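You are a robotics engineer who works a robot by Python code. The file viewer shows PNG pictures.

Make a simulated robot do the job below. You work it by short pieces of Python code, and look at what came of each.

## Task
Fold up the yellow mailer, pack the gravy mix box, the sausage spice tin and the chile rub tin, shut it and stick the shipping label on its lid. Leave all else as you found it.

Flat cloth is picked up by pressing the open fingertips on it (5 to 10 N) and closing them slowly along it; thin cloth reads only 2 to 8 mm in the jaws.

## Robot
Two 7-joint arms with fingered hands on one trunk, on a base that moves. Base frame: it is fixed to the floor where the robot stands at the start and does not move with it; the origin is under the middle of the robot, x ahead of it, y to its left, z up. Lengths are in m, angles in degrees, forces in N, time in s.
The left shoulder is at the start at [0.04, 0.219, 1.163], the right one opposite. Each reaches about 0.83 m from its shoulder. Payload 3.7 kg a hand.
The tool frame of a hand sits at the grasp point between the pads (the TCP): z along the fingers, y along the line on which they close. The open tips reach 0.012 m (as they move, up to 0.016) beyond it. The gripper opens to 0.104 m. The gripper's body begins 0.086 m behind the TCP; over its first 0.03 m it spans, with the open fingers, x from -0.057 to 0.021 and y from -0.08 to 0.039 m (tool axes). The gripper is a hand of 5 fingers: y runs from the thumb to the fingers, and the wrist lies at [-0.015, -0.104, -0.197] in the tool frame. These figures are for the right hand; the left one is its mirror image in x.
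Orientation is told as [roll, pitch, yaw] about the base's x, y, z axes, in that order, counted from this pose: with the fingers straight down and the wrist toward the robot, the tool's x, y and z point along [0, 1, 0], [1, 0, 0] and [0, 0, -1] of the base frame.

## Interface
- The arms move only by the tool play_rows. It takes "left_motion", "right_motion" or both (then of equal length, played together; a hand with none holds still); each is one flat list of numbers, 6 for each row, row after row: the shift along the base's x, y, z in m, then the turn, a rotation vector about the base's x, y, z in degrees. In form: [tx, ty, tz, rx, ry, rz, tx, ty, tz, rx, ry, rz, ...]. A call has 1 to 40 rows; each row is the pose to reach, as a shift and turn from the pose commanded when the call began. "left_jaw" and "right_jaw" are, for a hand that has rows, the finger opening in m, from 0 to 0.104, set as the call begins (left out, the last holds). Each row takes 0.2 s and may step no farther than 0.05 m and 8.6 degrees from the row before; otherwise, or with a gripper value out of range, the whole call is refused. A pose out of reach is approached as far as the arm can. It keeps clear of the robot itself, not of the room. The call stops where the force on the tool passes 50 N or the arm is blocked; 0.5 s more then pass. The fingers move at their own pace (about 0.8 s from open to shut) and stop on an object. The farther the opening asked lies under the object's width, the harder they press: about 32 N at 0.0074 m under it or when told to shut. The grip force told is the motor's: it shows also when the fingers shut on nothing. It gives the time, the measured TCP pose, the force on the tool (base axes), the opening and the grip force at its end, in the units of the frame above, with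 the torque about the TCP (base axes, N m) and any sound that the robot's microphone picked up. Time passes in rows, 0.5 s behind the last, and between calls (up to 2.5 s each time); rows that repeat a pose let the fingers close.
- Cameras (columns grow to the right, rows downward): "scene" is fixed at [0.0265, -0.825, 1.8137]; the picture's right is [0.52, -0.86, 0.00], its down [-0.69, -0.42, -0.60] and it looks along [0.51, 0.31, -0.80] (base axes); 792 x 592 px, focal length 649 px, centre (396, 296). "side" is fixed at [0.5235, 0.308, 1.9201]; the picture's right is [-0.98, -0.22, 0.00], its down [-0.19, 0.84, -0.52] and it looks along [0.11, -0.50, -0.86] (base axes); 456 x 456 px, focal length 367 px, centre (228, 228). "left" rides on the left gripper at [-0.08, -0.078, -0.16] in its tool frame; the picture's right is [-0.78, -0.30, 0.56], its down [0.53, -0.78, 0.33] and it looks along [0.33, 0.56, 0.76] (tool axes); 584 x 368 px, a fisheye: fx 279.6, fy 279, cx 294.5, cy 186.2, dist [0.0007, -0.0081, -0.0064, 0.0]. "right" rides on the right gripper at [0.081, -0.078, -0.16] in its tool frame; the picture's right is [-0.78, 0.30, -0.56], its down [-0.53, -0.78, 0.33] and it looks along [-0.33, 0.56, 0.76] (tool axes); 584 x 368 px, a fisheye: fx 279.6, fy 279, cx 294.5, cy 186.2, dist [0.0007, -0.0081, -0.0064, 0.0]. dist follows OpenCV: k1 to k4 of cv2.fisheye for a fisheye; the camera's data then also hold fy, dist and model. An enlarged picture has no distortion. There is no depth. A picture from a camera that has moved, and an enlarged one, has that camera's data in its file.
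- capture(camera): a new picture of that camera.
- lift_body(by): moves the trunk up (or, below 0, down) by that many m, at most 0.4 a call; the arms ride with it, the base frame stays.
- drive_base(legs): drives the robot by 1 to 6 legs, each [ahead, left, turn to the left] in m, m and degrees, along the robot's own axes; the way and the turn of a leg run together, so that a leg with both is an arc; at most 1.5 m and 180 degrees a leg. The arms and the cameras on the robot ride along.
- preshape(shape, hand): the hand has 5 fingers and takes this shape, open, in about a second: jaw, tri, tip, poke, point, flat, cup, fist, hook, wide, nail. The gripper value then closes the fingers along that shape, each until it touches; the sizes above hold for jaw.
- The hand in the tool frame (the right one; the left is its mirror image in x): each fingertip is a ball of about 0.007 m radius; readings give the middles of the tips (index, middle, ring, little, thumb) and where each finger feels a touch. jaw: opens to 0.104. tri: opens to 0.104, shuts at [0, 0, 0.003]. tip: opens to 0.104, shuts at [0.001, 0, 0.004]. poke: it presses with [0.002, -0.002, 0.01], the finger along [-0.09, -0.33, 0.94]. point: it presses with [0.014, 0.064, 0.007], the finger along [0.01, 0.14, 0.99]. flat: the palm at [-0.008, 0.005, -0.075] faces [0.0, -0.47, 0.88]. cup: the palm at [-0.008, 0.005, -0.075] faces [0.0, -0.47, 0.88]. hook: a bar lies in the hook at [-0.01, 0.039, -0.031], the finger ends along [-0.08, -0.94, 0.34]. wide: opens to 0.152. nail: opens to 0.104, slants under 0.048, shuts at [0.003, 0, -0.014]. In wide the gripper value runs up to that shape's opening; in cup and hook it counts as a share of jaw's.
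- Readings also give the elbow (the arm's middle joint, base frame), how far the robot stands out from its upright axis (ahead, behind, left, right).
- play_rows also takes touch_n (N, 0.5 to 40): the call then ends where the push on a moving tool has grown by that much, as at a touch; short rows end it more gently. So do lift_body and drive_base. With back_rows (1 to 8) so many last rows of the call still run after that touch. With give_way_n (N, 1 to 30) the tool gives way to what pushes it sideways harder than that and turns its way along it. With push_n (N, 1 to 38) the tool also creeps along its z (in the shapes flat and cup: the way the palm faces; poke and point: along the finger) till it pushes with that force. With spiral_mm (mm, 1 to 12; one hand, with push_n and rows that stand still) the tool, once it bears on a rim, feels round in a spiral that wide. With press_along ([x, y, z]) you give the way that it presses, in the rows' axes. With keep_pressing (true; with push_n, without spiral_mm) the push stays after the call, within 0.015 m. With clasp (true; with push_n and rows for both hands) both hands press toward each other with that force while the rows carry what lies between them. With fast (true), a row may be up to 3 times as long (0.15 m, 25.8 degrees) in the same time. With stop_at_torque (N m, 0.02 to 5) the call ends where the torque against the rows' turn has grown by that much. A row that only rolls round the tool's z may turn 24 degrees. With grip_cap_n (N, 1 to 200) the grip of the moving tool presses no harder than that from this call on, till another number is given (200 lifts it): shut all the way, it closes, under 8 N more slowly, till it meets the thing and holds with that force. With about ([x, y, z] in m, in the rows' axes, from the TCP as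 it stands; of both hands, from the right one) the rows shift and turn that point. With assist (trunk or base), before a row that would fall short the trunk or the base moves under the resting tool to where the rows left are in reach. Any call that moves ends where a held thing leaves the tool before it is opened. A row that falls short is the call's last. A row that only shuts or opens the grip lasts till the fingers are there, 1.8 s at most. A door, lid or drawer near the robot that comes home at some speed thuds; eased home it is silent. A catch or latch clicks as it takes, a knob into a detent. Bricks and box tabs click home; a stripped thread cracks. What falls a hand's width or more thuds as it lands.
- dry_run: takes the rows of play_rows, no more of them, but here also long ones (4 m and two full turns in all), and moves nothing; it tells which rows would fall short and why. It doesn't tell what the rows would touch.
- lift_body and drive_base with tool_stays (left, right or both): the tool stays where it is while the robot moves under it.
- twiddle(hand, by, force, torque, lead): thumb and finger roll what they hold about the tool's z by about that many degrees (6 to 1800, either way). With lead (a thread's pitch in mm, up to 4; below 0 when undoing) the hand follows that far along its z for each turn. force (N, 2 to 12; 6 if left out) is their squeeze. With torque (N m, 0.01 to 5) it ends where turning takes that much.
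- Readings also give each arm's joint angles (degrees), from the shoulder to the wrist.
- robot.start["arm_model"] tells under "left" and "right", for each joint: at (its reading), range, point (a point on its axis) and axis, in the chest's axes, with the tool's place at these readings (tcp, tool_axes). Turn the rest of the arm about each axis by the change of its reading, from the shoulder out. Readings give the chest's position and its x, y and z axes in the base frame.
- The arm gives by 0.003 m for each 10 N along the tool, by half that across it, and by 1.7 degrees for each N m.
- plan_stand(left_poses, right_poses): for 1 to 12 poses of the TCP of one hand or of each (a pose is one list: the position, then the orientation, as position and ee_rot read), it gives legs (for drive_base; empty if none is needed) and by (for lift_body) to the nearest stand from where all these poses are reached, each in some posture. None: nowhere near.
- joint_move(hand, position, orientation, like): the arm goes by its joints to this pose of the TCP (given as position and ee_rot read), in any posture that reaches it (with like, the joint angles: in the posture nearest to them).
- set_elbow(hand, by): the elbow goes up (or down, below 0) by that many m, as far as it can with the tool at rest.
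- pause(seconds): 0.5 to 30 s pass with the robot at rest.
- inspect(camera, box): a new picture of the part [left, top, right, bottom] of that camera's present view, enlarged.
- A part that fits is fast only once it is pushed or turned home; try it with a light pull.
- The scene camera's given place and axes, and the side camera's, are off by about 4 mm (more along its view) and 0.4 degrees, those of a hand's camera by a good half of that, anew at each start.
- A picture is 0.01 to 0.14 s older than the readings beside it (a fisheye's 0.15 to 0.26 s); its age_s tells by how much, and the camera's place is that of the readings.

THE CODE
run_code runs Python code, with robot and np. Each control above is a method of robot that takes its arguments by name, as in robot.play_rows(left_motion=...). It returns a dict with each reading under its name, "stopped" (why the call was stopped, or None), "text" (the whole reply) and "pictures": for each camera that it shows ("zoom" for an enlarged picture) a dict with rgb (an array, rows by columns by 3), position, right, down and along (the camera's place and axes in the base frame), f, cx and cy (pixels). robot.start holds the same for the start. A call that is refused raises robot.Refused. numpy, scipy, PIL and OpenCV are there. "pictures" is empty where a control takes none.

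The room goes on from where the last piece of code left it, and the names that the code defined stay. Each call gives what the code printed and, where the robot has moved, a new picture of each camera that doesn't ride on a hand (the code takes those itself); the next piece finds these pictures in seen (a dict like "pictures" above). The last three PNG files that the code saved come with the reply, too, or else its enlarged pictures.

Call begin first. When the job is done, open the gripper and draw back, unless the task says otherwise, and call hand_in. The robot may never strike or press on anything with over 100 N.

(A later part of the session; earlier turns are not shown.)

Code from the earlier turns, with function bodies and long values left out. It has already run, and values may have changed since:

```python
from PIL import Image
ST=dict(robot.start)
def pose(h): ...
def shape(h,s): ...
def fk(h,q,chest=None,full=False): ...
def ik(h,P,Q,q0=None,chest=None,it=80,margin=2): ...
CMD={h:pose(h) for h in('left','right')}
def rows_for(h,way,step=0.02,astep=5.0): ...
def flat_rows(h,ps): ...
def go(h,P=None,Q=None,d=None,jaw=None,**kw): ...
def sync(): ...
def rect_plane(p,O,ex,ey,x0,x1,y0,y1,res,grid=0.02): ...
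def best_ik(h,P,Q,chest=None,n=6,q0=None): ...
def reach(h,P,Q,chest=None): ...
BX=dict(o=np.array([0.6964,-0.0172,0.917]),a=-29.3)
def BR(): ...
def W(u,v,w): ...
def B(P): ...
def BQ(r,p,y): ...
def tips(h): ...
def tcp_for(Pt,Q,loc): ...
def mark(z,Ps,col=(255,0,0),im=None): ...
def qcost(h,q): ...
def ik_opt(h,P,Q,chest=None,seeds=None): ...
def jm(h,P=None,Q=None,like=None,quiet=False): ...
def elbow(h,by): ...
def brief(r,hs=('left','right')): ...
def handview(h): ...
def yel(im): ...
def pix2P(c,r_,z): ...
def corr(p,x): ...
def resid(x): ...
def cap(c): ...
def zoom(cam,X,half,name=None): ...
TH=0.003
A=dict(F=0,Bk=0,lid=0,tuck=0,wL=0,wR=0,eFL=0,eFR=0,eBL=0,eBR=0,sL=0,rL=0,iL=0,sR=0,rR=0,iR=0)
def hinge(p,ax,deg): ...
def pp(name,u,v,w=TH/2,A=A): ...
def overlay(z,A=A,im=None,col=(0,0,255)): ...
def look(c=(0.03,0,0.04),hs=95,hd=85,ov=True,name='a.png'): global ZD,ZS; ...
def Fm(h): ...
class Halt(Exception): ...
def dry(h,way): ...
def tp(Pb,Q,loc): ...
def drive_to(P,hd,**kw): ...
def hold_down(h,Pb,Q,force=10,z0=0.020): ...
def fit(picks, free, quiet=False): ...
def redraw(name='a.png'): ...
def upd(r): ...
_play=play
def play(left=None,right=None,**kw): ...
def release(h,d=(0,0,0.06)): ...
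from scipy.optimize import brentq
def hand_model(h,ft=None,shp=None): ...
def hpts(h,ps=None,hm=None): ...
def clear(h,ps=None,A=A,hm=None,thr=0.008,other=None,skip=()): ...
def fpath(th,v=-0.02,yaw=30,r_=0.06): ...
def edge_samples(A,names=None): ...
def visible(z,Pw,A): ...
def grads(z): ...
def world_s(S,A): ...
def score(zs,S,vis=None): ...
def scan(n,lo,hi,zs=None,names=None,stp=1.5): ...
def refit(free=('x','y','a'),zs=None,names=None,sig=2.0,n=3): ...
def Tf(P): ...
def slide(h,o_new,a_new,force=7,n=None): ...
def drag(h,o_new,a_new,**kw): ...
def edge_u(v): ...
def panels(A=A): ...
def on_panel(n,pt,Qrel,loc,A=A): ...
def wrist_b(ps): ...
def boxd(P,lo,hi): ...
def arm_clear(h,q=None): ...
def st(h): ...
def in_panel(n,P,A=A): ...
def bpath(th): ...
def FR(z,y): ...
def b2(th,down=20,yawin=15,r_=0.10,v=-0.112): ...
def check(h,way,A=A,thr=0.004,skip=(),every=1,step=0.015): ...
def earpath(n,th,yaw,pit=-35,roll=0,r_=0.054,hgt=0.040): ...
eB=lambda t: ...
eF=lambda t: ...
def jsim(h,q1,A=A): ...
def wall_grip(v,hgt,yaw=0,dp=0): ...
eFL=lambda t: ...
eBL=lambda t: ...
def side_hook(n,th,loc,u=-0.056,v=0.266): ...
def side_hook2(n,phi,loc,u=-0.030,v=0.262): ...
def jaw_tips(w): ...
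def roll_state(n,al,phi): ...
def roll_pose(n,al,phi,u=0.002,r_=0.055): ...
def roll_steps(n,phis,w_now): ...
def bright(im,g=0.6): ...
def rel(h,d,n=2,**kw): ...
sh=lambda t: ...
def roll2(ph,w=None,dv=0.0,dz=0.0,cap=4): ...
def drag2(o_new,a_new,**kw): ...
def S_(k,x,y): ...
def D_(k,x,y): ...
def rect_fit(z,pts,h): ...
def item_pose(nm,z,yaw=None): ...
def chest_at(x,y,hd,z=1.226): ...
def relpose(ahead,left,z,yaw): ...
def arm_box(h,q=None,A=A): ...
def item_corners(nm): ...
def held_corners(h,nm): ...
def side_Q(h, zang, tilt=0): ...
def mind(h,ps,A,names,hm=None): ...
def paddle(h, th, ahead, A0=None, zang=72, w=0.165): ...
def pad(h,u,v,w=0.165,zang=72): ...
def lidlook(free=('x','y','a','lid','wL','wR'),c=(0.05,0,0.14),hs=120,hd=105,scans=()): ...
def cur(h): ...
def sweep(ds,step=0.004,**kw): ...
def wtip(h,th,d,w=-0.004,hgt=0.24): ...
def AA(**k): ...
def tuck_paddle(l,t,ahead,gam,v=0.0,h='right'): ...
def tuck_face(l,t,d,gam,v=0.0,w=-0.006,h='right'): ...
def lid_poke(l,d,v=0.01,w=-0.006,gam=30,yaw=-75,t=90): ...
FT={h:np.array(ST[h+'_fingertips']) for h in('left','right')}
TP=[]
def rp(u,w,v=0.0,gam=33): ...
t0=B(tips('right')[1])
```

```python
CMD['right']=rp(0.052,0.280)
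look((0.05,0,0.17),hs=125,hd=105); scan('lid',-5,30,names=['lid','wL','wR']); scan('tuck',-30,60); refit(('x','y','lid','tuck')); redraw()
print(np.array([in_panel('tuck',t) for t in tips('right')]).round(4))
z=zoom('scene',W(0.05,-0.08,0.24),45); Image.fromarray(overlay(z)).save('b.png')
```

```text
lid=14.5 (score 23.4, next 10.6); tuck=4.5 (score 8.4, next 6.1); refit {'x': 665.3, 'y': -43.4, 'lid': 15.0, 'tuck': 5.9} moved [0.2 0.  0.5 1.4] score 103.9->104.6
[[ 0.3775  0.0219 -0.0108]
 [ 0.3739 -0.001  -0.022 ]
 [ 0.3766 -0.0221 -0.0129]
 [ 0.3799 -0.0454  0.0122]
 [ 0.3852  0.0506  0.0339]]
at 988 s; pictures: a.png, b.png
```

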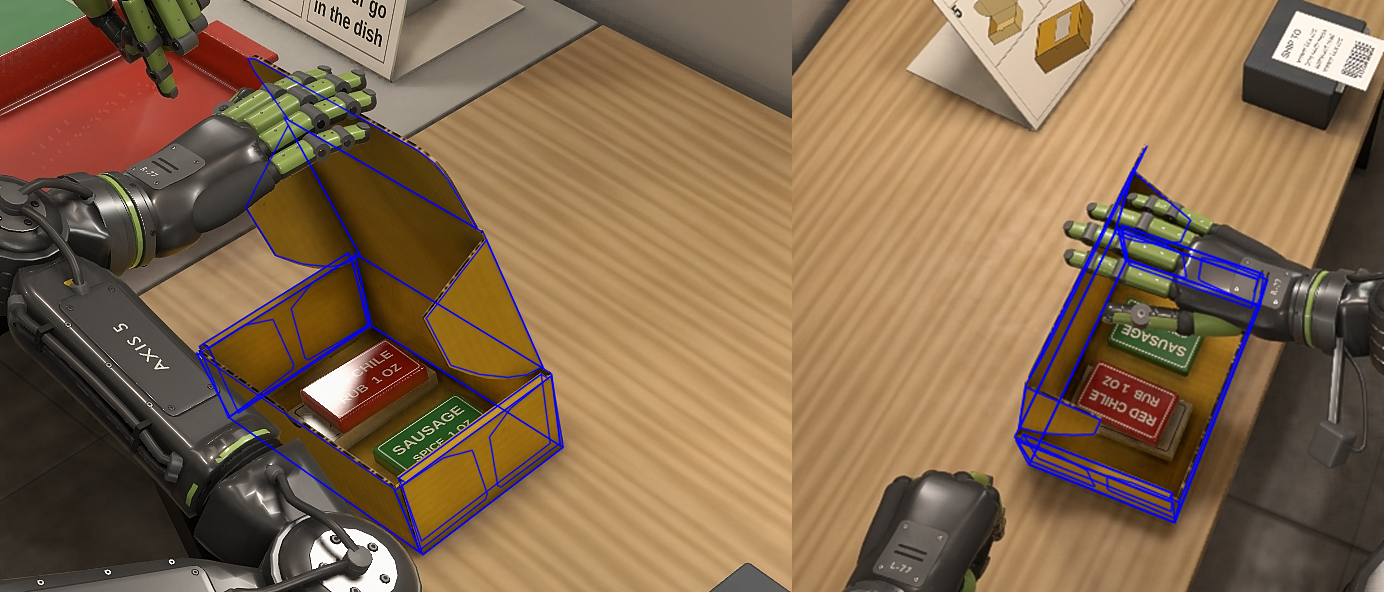

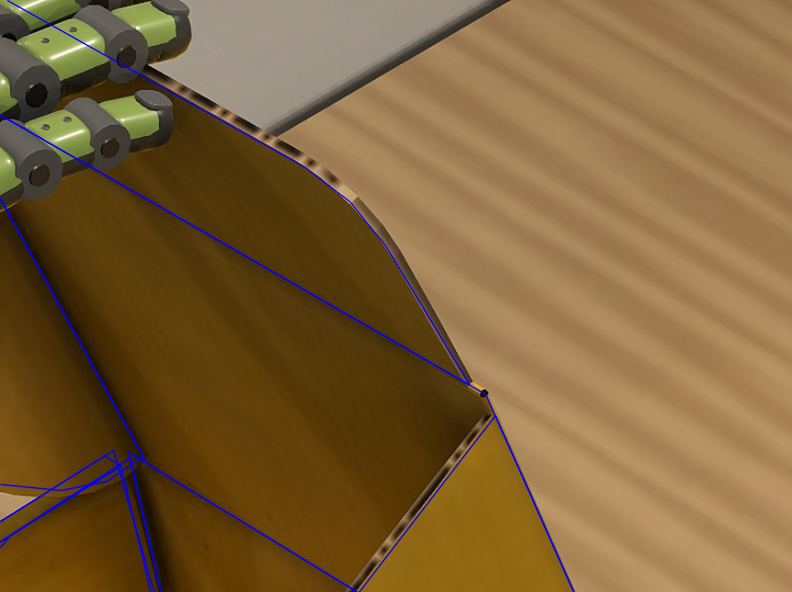

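```python
def rplay(ps,step=0.003,**kw):
    r=_play(right=ps,step=step,ok=True,**kw)
    if not r['stopped']: CMD['right']=ps[-1]
    return r
r=rplay([rp(0.040,0.2765),rp(0.027,0.2715)])
look((0.05,0,0.17),hs=125,hd=105); scan('lid',-5,35,names=['lid','wL','wR']); scan('tuck',-30,70); refit(('x','y','lid','tuck')); redraw()
print(np.array([in_panel('tuck',t) for t in tips('right')]).round(4))
```

```text
OFF right 0.0082 1.9
R p[0.616, -0.0258, 1.1116] r[0.1, -34.9, -8.6] F[-3.3, -0.2, 10.0] w0.0002 g0.1 touch=[[0.0123, 0.0851, -0.0306], None, [-0.032, 0.0845, -0.0306], None, None] 
lid=22.0 (score 25.5, next 15.4); tuck=6.0 (score 7.7, next 5.4); refit {'x': 665.9, 'y': -43.5, 'lid': 22.2, 'tuck': 5.1} moved [ 0.6 -0.1  0.2 -0.9] score 107.6->108.2
[[ 0.3735  0.0215 -0.0105]
 [ 0.3717 -0.001  -0.0216]
 [ 0.3728 -0.0232 -0.011 ]
 [ 0.3799 -0.0458  0.0127]
 [ 0.3876  0.0503  0.0334]]
at 991 s; pictures: scene, side, a.png
```

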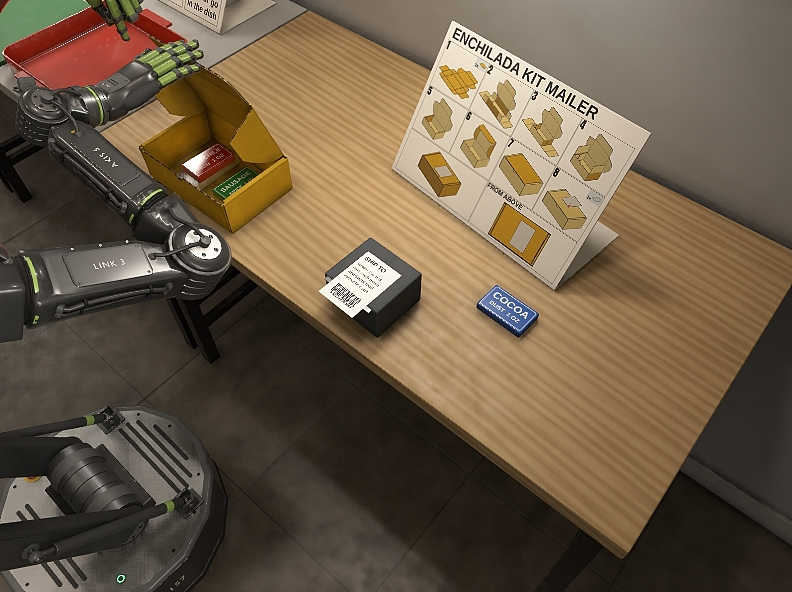

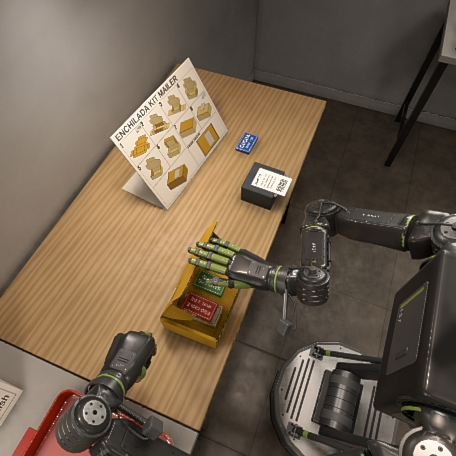

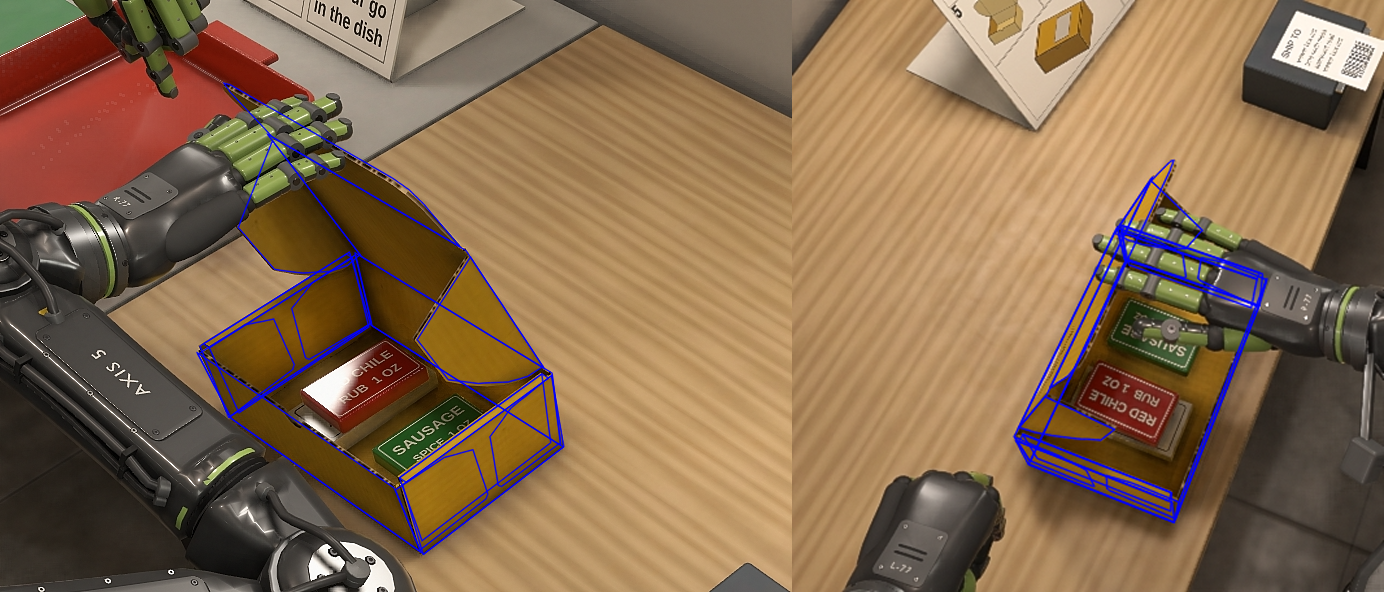

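```python
FT['right']=np.array(ST['right_fingertips']); print(FT['right'])
FT['right']=np.array([[0.0127,0.0967,-0.025],[-0.0106,0.1052,-0.0204],[-0.0333,0.0984,-0.0233],[-0.0558,0.0753,-0.0356],[0.0404,0.0564,-0.0466]])
TP=[]
for l,t,ah in [(22,5,0.024),(30,6,0.024),(40,6,0.024)]:
    ps,uw,m=tuck_paddle(l,t,ah,33); TP.append(uw); print(l,t,np.round(uw,4),m[1:])
print('now cmd tip',cur('right'))
way=[rp(TP[0][0],TP[0][1]-0.003),rp(TP[1][0],TP[1][1]-0.003),rp(TP[2][0],TP[2][1]-0.003)]
dry('right',way)
r=rplay(way,step=0.005)
look((0.02,0,0.14),hs=125,hd=105); scan('lid',20,55,names=['lid','wL','wR']); scan('tuck',-10,40); refit(('x','y','a','lid','tuck')); redraw()
print(np.array([in_panel('tuck',t) for t in tips('right')]).round(4),ST['right_joint angles'])
```

```text
[[ 0.0115  0.097  -0.025 ]
 [-0.011   0.1076 -0.0212]
 [-0.0332  0.0973 -0.0243]
 [-0.0558  0.0753 -0.0356]
 [ 0.0404  0.0564 -0.0466]]
22 5 [0.0261 0.2918] (np.str_('ring2'), 'tuck', array([ 0.3839, -0.0216, -0.0001]))
30 6 [-0.003   0.2783] (np.str_('ring2'), 'tuck', array([ 0.3837, -0.0216, -0.0014]))
40 6 [-0.035  0.257] (np.str_('ring2'), 'tuck', array([ 0.3834, -0.0216, -0.003 ]))
now cmd tip [ 0.0259 -0.      0.2778]
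every row is in reach
right fingertips at the last pose, as now bent (base frame): [[0.626, -0.013, 1.155], [0.634, -0.038, 1.157], [0.62, -0.058, 1.154], [0.592, -0.076, 1.152], [0.584, 0.022, 1.151]]
R p[0.5574, -0.0168, 1.0809] r[-0.1, -33.8, -8.3] F[-0.8, 0.6, 2.6] w0.0002 g0.1 touch=[None, [-0.01, 0.0857, -0.0321], [-0.0338, 0.0858, -0.032], None, None] 
lid=39.5 (score 27.4, next 16.3); tuck=3.5 (score 9.2, next 6.1); refit {'x': 664.5, 'y': -43.5, 'a': -8.9, 'lid': 38.9, 'tuck': 5.1} moved [-1.3  0.  -0.6 -0.6  1.6] score 108.9->112.0
[[ 0.3748  0.0223 -0.0118]
 [ 0.3641 -0.0003 -0.0189]
 [ 0.3701 -0.0227 -0.011 ]
 [ 0.3833 -0.0455  0.0108]
 [ 0.3971  0.0506  0.0288]] [56.8, 11.6, -72.7, 130.9, -10.2, -113.5, 67.7]
at 995 s; pictures: scene, side, a.png
```

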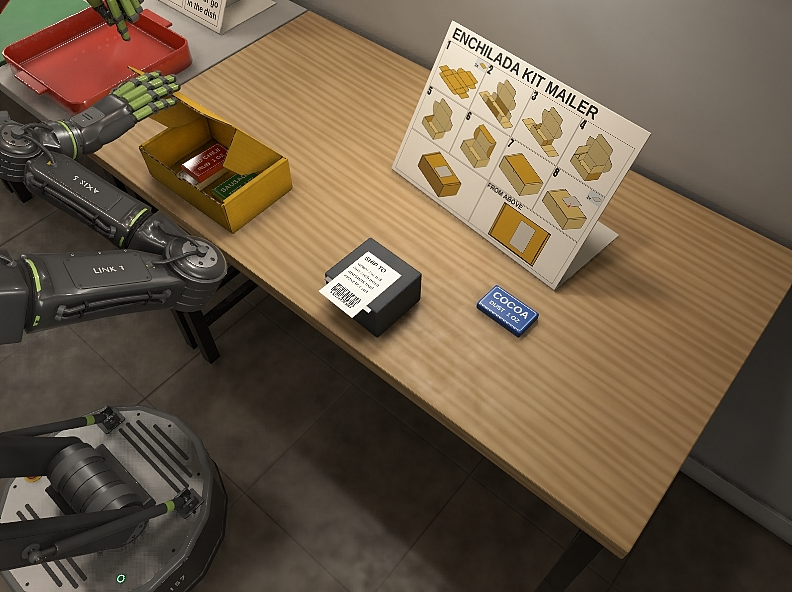

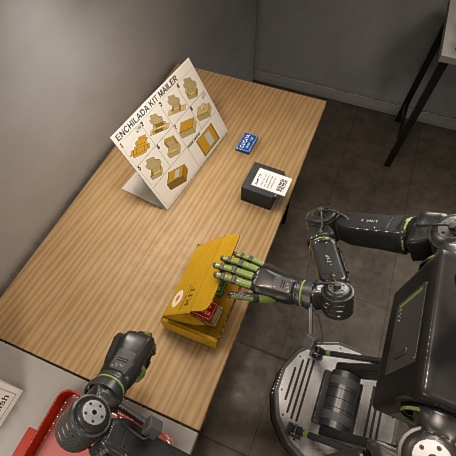

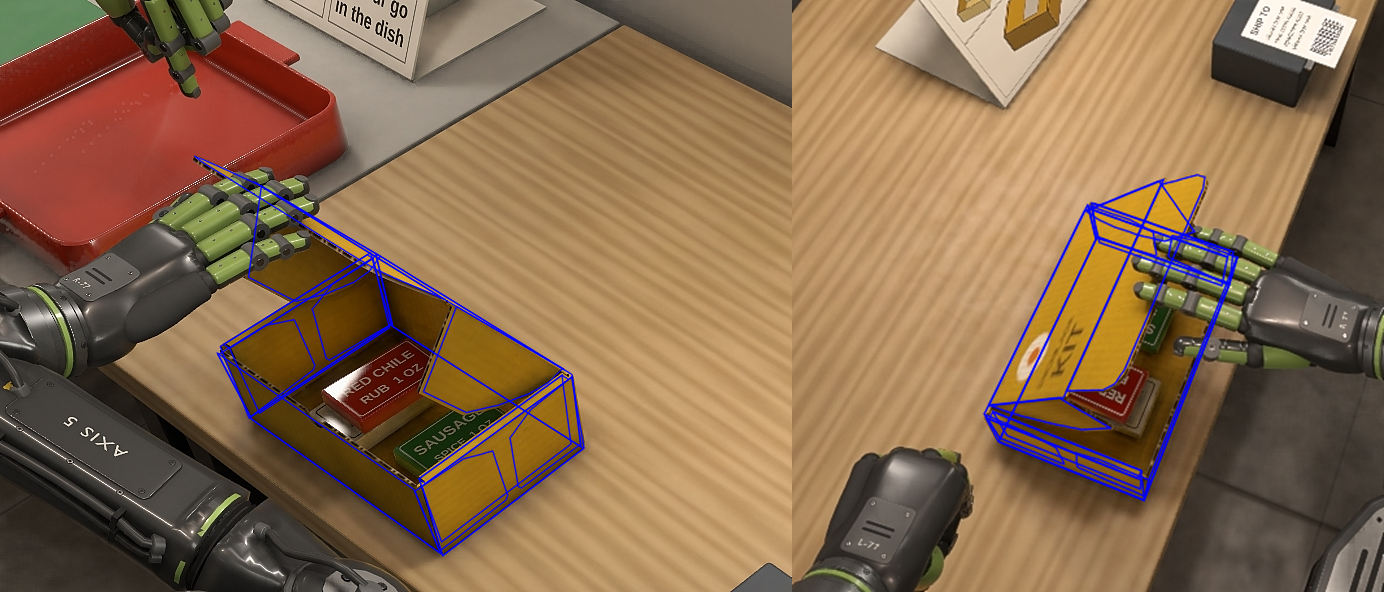

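```python
FT['left']=np.array(ST['left_fingertips']); print(FT['left'][0])
def lp(l,d,v=0.015,w=-0.0065,Q=None):
    Q=BQ(0,-12,-87) if Q is None else Q
    return (pp('lid',0.154+d,v,w,A=AA(lid=l))-Q@FT['left'][0],Q)
Ql=BQ(0,-12,-87)
way=[tp((0.075,0.2,0.2),Ql,FT['left'][0]),tp((0.075,0.06,0.17),Ql,FT['left'][0]),lp(39,0.06,w=-0.02),lp(39,0.06)]
check('left',way,thr=0.012); dry('left',way+[lp(l,0.06) for l in (50,70,92)])
```

```text
[-0.0032  0.0004  0.0026]
  row 19 / 20 idx3-lid -1, idx2-lid 6, th2-lid 6 
  obst {} q end [ 69.  11. -41.  52.  86. -82. -57.]
every row is in reach
left fingertips at the last pose, as now bent (base frame): [[0.687, -0.031, 0.986], [0.701, -0.017, 1.034], [0.717, -0.014, 1.041], [0.729, -0.013, 1.047], [0.686, -0.017, 1.029]]
at 995 s; pictures: scene, side
```

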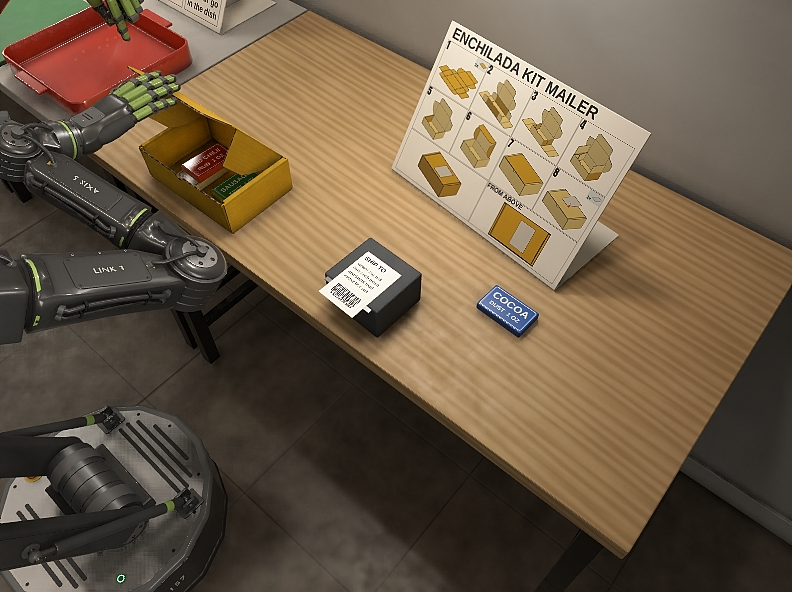

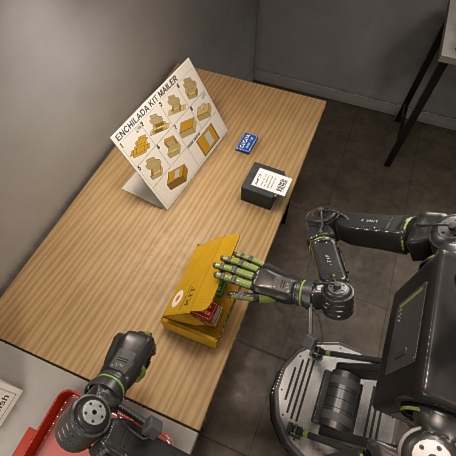

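```python
r=play(left=way[:3],step=0.015)
r=play(left=[lp(39,0.06,w=-0.005),lp(45,0.06,w=-0.005),lp(53,0.06,w=-0.005),lp(62,0.06,w=-0.005)],step=0.003)
print(ST['right_contact_force'],ST.get('right_touch'))
look((0.0,0,0.10),hs=120,hd=100); scan('lid',40,80,names=['lid','wL','wR']); scan('tuck',-10,30); refit(('x','y','a','lid','tuck')); redraw()
print(in_panel('lid',tips('left')[0]))
```

```text
L p[0.7313, -0.037, 1.0412] r[-0.1, -12.0, -95.7] F[0.3, 0.3, -0.6] w0.0003 g0.0 
L p[0.7032, -0.0315, 1.0199] r[0.0, -12.4, -95.6] F[1.3, -0.6, 5.0] w0.0003 g0.0 touch=[[-0.0047, 0.0025, 0.0113], None, None, None, None] 
[-0.6, 0.0, -0.2] None
lid=58.0 (score 11.0, next 7.8); tuck=3.5 (score 5.3, next 4.0); refit {'x': 660.5, 'y': -43.5, 'a': -8.0, 'lid': 57.7, 'tuck': 1.4} moved [-4.  -0.   2.6 -0.3 -2.1] score 54.5->66.8
[ 0.2108  0.0174 -0.006 ]
at 1003 s; pictures: scene, side, a.png
```

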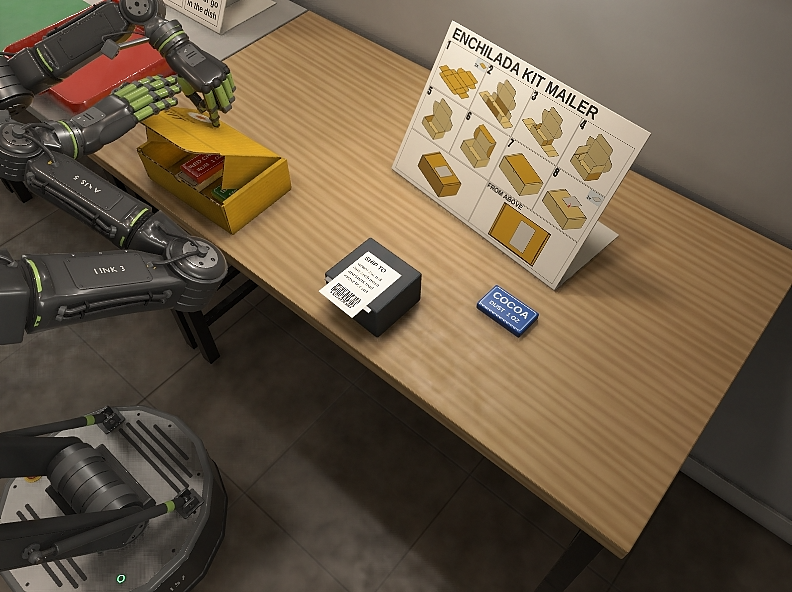

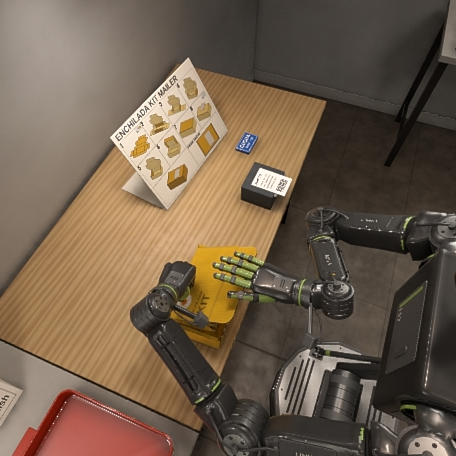

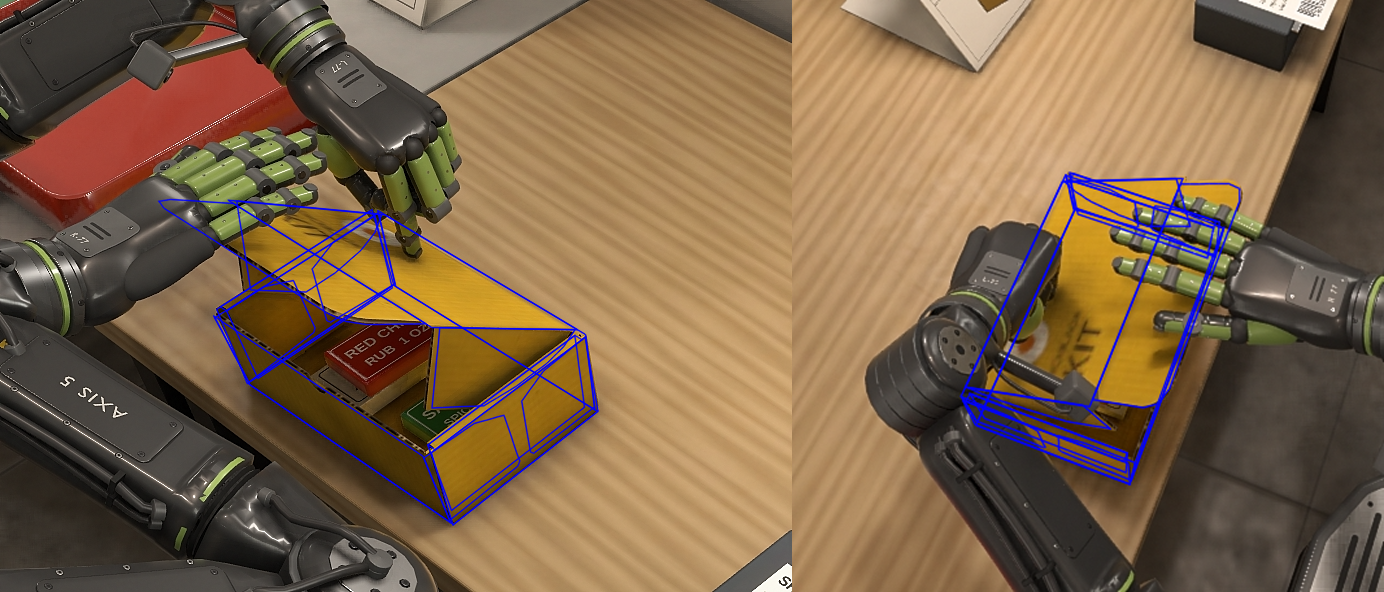

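```python
refit(('x','y','a','lid','Bk','F','tuck'))
print(B(np.r_[ST['robot x, y, heading'][:2],0.9]),ST['robot x, y, heading'],BX['a'])
KEY=[(-0.125,0.10),(-0.12,0.07),(-0.095,0.06),(-0.075,0.11)]
for (u0,v0,dh) in ((-0.543,0.01,-2),(-0.56,0.01,-14),(-0.60,0.03,-14),(-0.60,0.08,-20),(-0.62,0.1,-25)):
    st_=W(u0,v0,0); ch=chest_at(st_[0],st_[1],BX['a']+dh)
    b=ik_opt('left',*lp(60,0.055),ch); print((u0,v0,dh),'left',None if b is None else (round(float(b[0]),1),int(b[1][3])))
    for gam,yaw in ((20,20),(30,30),(30,45)):
        o=[]
        for u,w in KEY:
            b=ik_opt('right',*tp((u,0,w),BQ(0,-gam,yaw),FT['right'][1]),ch,seeds=([20,30,-10,120,30,-70,20],)); o.append(None if b is None else (round(float(b[0]),1),int(b[1][3])))
        print('    ',gam,yaw,o)
```

```text
refit {'x': 661.3, 'y': -43.3, 'a': -7.7, 'lid': 54.5, 'Bk': 89.7, 'F': 85.5, 'tuck': -0.8} moved [ 0.8  0.2  0.7 -3.2  2.4  0.1 -2.2] score 68.5->71.5
[-0.5433  0.0224  0.    ] [0.1259, 0.052, -10.4] -7.7366106680831
(-0.543, 0.01, -2) left (0.7, 60)
     20 20 [None, (6.5, 139), (4.4, 134), (5.7, 137)]
     30 30 [(6.9, 140), (4.4, 134), (2.6, 129), (4.2, 134)]
     30 45 [(4.8, 135), (2.9, 130), (1.4, 125), (2.3, 128)]
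(-0.56, 0.01, -14) left (0.7, 71)
     20 20 [(4.3, 134), (2.8, 130), (1.4, 125), (1.8, 126)]
     30 30 [(2.9, 130), (1.5, 125), (0.5, 120), (1.0, 123)]
     30 45 [(1.4, 125), (0.6, 120), (0.3, 114), (0.3, 116)]
(-0.6, 0.03, -14) left (0.7, 54)
     20 20 [(2.4, 129), (1.4, 125), (0.4, 119), (0.6, 120)]
     30 30 [(1.3, 124), (0.5, 120), (0.1, 114), (0.2, 116)]
     30 45 [(0.4, 117), (0.3, 112), (0.3, 106), (0.3, 108)]
(-0.6, 0.08, -20) left (0.6, 60)
     20 20 [(1.9, 127), (1.0, 123), (0.2, 117), (0.3, 118)]
     30 30 [(0.7, 121), (0.2, 116), (0.2, 110), (0.1, 112)]
     30 45 [(0.3, 111), (0.4, 107), (0.4, 100), (0.4, 102)]
(-0.62, 0.1, -25) left (0.5, 58)
     20 20 [(0.5, 120), (0.2, 116), (0.1, 110), (0.2, 110)]
     30 30 [(0.2, 113), (0.2, 109), (0.2, 102), (0.2, 103)]
     30 45 [(0.4, 102), (0.5, 97), (0.5, 90), (0.5, 91)]
at 1003 s; pictures: none, as the robot has not moved
```

```python
p0=pose('left')[0].copy(); c0=CMD['left']
st_=W(-0.61,0.08,0); print(st_,Tf(st_))
drive_to(st_[:2],BX['a']-22,tool_stays='left')
print(pose('left')[0]-p0,ST['left_contact_force'],ST['left_joint angles'],ST['right_joint angles'],B(pose('right')[0]))
look((0.0,0,0.10),hs=120,hd=100); refit(('x','y','a','lid','Bk','F','tuck')); redraw()
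print(in_panel('lid',tips('left')[0]))
```

```text
[0.0676 0.1181 0.9   ] [-0.5035 -0.2514  0.    ]
base [0.0652, 0.1178, -30.0] boxframe [-0.6123  0.0794] None [0.0709, 0.1127, 1.2266]
[ 0.001  -0.0019 -0.0026] [1.5, 0.3, 2.8] [62.2, 29.4, -34.3, 60.0, 85.8, -78.2, -52.5] [56.8, 11.5, -72.4, 130.8, -9.7, -113.6, 67.6] [-0.2006 -0.076   0.1811]
refit {'x': 658.3, 'y': -42.9, 'a': -7.8, 'lid': 53.2, 'Bk': 90.0, 'F': 88.8, 'tuck': -1.1} moved [-3.   0.4 -0.2 -1.2  0.3  3.3 -0.3] score 66.2->75.4
[ 0.2042  0.0123 -0.0073]
at 1007 s; pictures: scene, side, a.png
```

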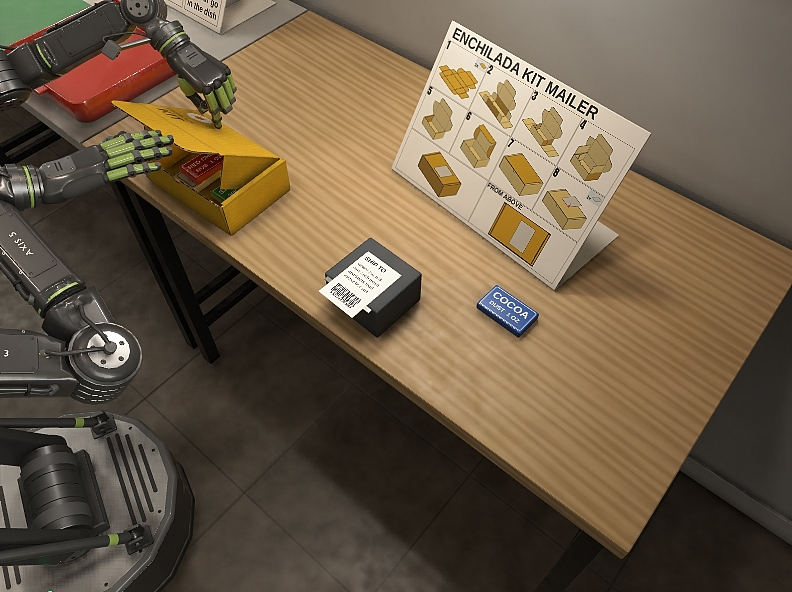

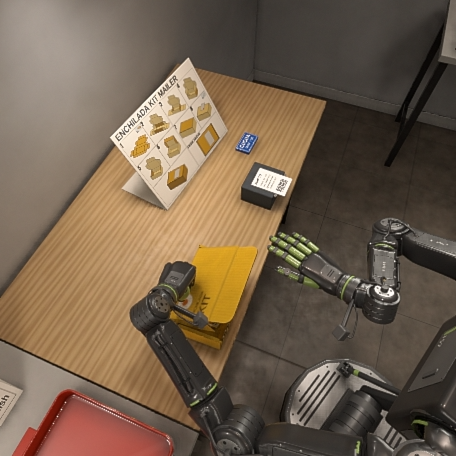

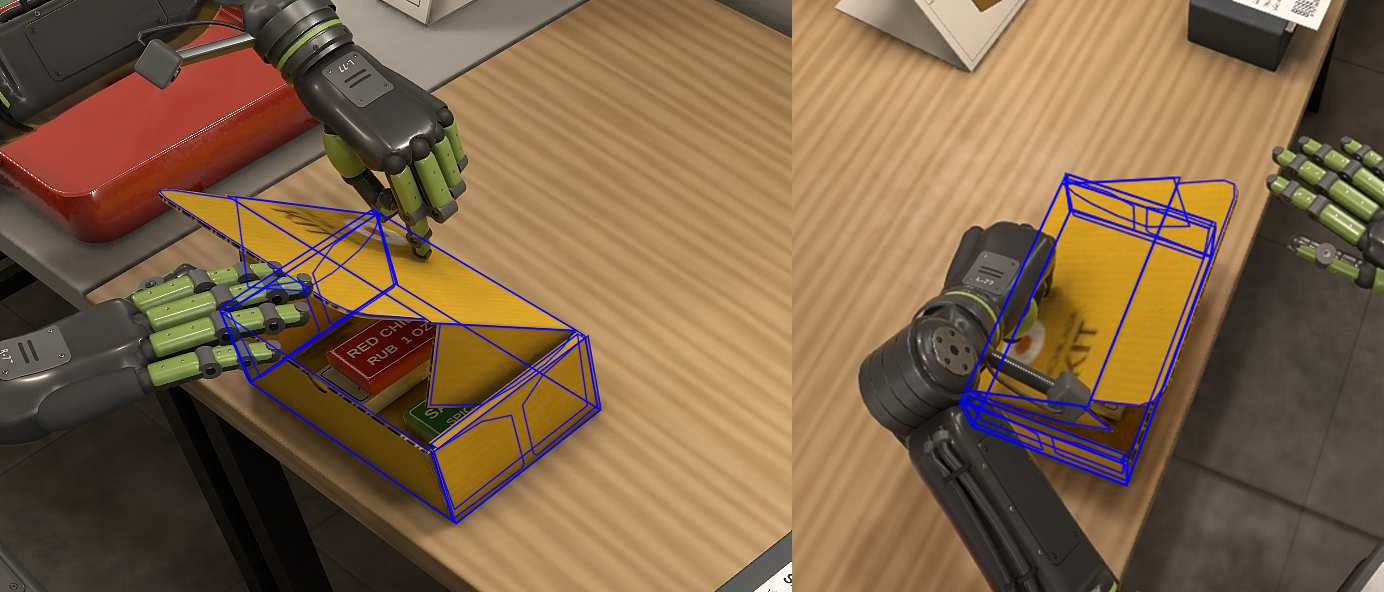

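```python
def lplay(ps,step=0.003,**kw):
    r=_play(left=ps,step=step,ok=True,**kw)
    if not r['stopped']: CMD['left']=ps[-1]
    return r
r=lplay([lp(l,0.053,v=0.012,w=-0.005) for l in (58,66,74,82,87)],touch_n=6)
Qr=BQ(0,-28,25)
look((-0.02,0,0.07),hs=110,hd=95); scan('lid',65,95,names=['lid','tuck']); refit(('x','y','a','lid','Bk','F','tuck')); redraw()
print(in_panel('lid',tips('left')[0]))
way=[tp((-0.125,-0.05,0.22),Qr,FT['right'][1]),tp((-0.125,0.0,0.125),Qr,FT['right'][1])]
check('right',way,thr=0.02); dry('right',way)
```

```text
L p[0.6884, -0.0332, 0.9925] r[0.1, -12.1, -94.9] F[1.0, 2.0, 3.9] w0.0003 g0.1 touch=[[-0.0057, -0.0022, 0.0087], None, None, None, None] 
lid=89.0 (score 12.1, next 7.1); refit {'x': 653.5, 'y': -41.8, 'a': -7.1, 'lid': 85.1, 'Bk': 90.2, 'F': 90.6, 'tuck': 0.6} moved [-4.8  1.1  2.  -3.9  0.2  1.9  1.7] score 55.4->70.7
[ 0.2018  0.0186 -0.0078]
  obst {} q end [ 43.  33. -72. 126.  10. -51.  46.]
every row is in reach
right fingertips at the last pose, as now bent (base frame): [[0.514, -0.007, 1.024], [0.532, -0.025, 1.025], [0.529, -0.049, 1.023], [0.511, -0.077, 1.025], [0.462, 0.008, 1.025]]
at 1010 s; pictures: scene, side, a.png
```

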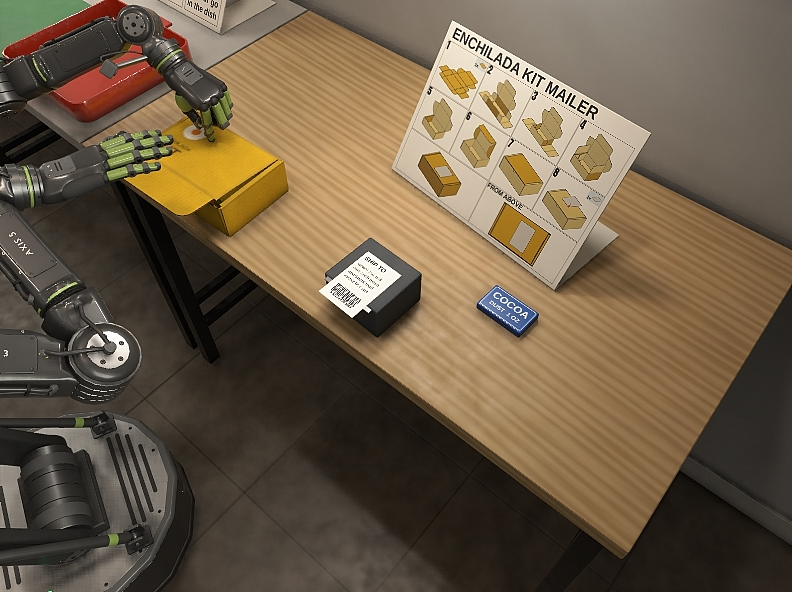

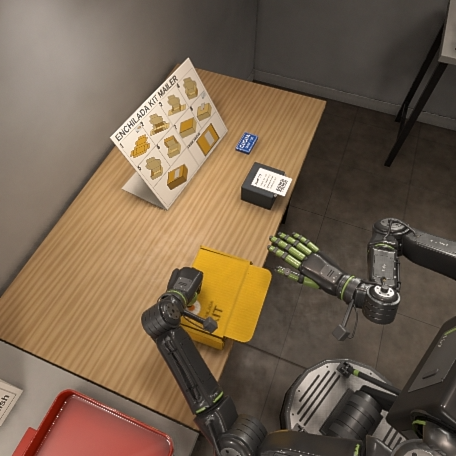

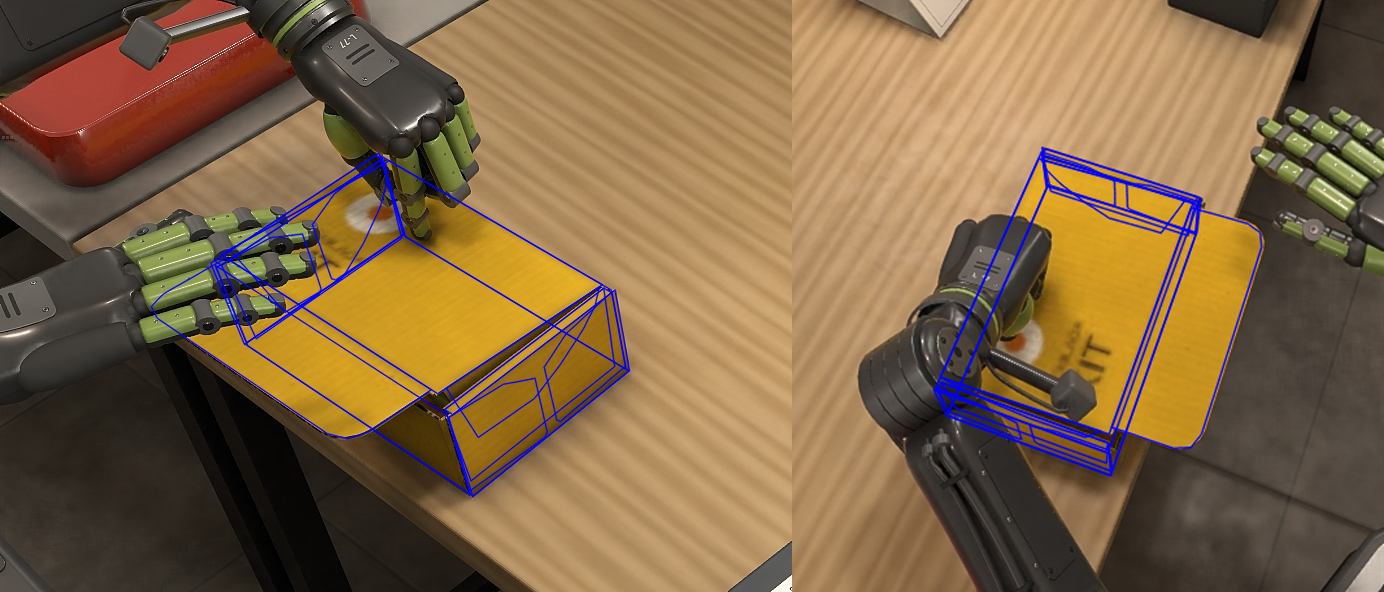

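```python
Qr=BQ(0,-28,25)
way=[tp((-0.125,-0.05,0.22),Qr,FT['right'][1]),tp((-0.125,0.0,0.125),Qr,FT['right'][1])]
r=play(right=way)
print(ST['right_joint angles'],ST['right_fingertips'])
z=zoom('scene',W(-0.03,-0.115,0.05),45); Image.fromarray(np.hstack([z['rgb'],overlay(z)])).save('a.png')
z=zoom('side',W(-0.03,0.115,0.05),38); Image.fromarray(np.hstack([z['rgb'],overlay(z)])).save('b.png')
p=cap('right'); Image.fromarray(p['rgb']).save('c.png')
```

```text
R p[0.4482, -0.0415, 0.9564] r[0.0, -27.9, 17.8] F[-0.1, -0.4, -1.0] w0.0961 g0.0 
[43.5, 33.0, -71.9, 125.4, 11.4, -50.3, 45.2] [[0.0121, 0.0966, -0.0255], [-0.0111, 0.1067, -0.0207], [-0.0331, 0.0974, -0.0236], [-0.0546, 0.0761, -0.0376], [0.0404, 0.0564, -0.0466]]
at 1015 s; pictures: scene, side, a.png, b.png, c.png
```

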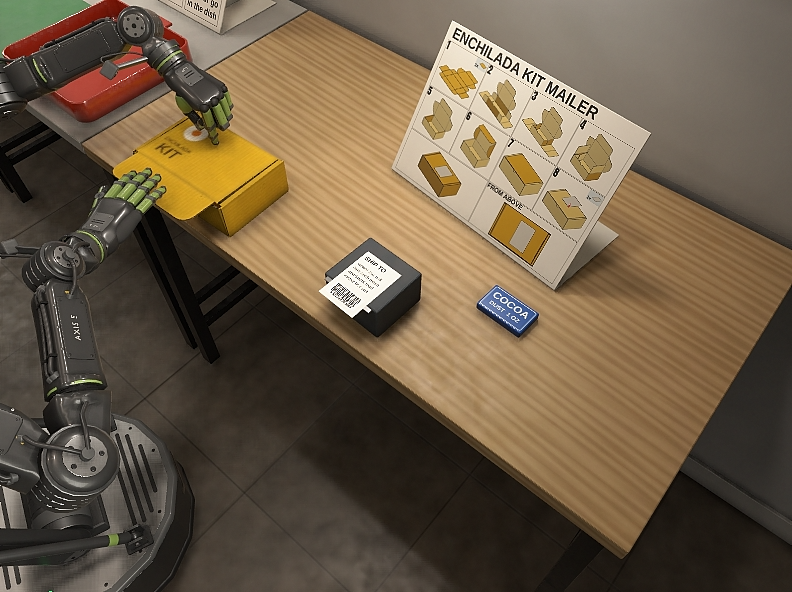

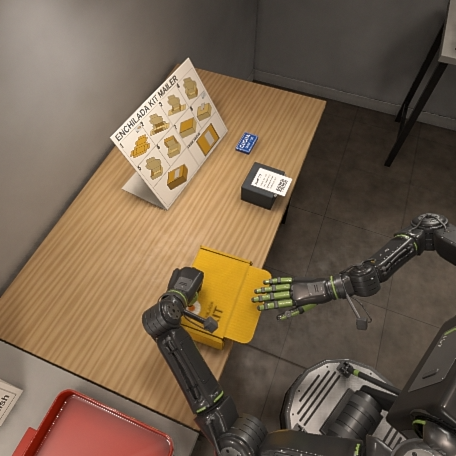

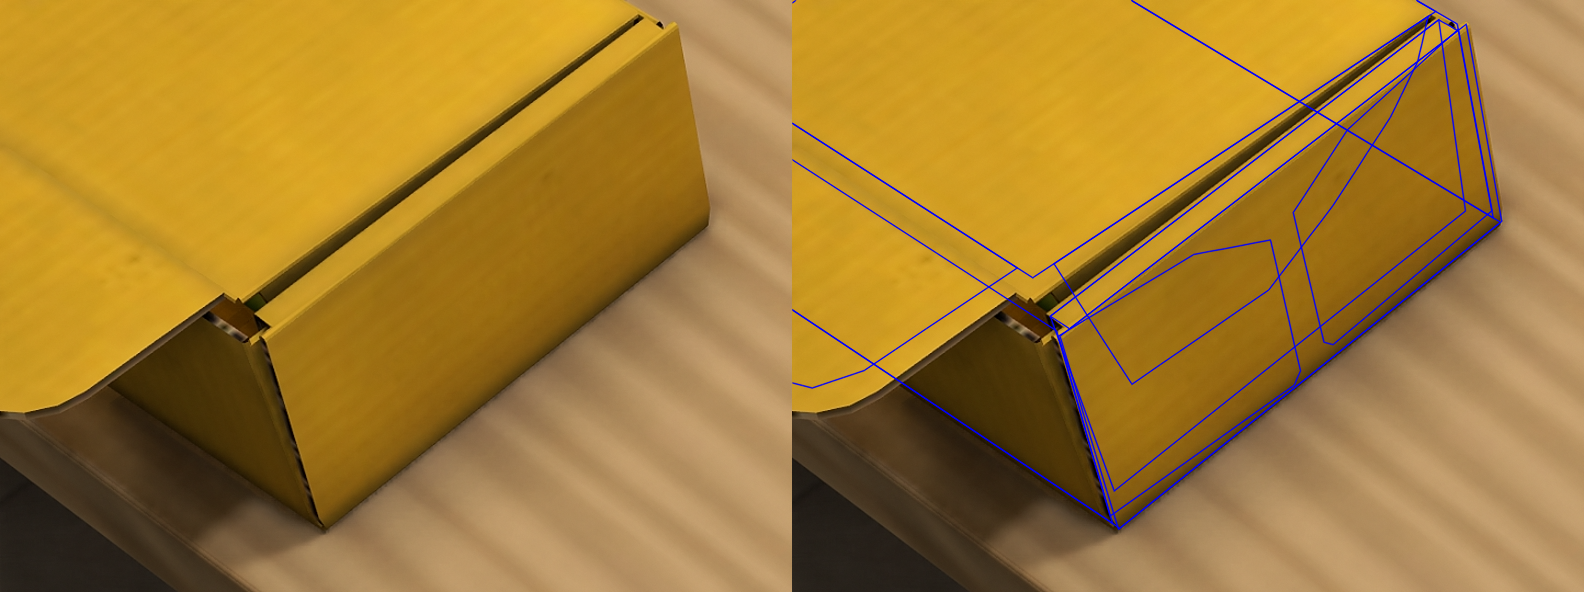

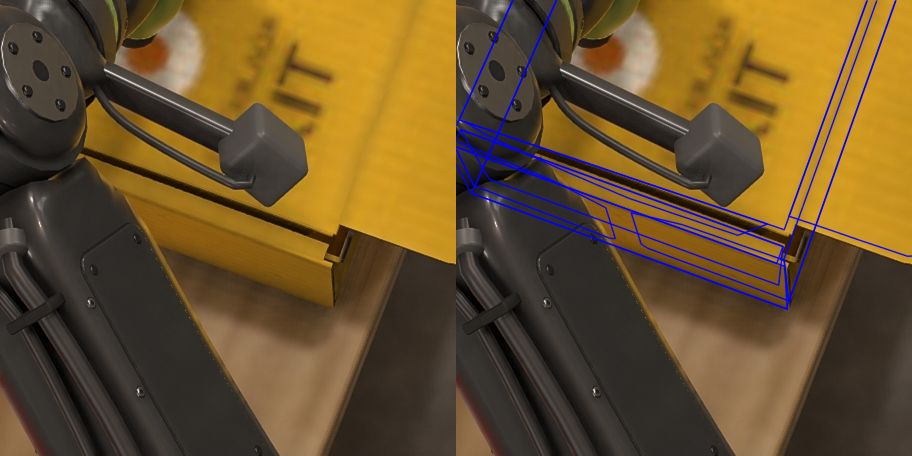

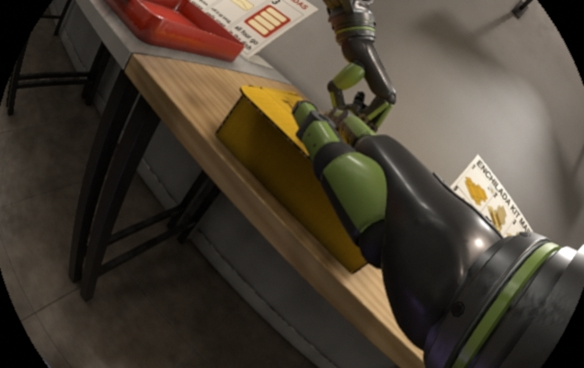

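```python
A['F']=85.5
look((-0.02,0,0.07),hs=110,hd=95); scan('lid',80,95,names=['lid','tuck'],stp=0.5); refit(('x','y','a','lid','Bk','tuck')); 
print(in_panel('lid',tips('left')[0]),ST['left_contact_force'], in_panel('lid',CMD['left'][0]+CMD['left'][1]@FT['left'][0]))
def lid_for(t):
    Fo=pp('F',-0.154,0,0)
    f=lambda l: in_panel('tuck',Fo,AA(lid=l,tuck=t))[2]-TH
    l=brentq(f,60,96); return l,in_panel('tuck',Fo,AA(lid=l,tuck=t))[0]-0.3055
def tf(l,t,d,w=-0.006,v=0.0,Q=None):
    Q=Qr if Q is None else Q
    return (pp('tuck',0.3055+d,v,w,A=AA(lid=l,tuck=t))-Q@FT['right'][1],Q)
for t in (0,15,30,45,60,70,80):
    l,s_=lid_for(t); ps=tf(l,t,0.05); print(t,round(l,1),round(s_,4),B(ps[0]+ps[1]@FT['right'][1]).round(4),clear('right',ps,AA(lid=l,tuck=t),thr=0.008))
```

```text
lid=87.5 (score 19.0, next 11.2); refit {'x': 653.7, 'y': -41.8, 'a': -7.3, 'lid': 87.4, 'Bk': 90.5, 'tuck': 1.2} moved [ 0.2  0.  -0.4 -0.1  0.2  0.6] score 76.6->76.7
[ 0.2022  0.0089 -0.006 ] [-0.8, 0.6, 3.6] [ 0.2015  0.0112 -0.0059]
0 89.1 0.0104 [-0.1245 -0.      0.0869] ring3-tuck -2, idx3-tuck -1, mid3-tuck 0
15 88.1 0.0111 [-0.1249 -0.      0.0773] ring3-tuck -2, mid3-tuck 0, lit3-tuck 3
30 87.0 0.0127 [-0.1223 -0.      0.0684] ring3-tuck -3, mid3-tuck -1, lit3-tuck 6
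45 85.4 0.0156 [-0.1169  0.      0.0619] ring3-tuck -3, mid3-tuck -1, lit3-tuck 8
60 82.9 0.0211 [-0.1094 -0.      0.0598] ring3-tuck -3, mid3-tuck -1
70 80.1 0.028 [-0.1037  0.      0.0629] ring3-tuck -3, mid3-tuck -2
80 75.5 0.04 [-0.0973  0.      0.0722] ring3-F 4, mid3-F 4, ring3-tuck -3, mid3-tuck -2
at 1015 s; pictures: a.png
```

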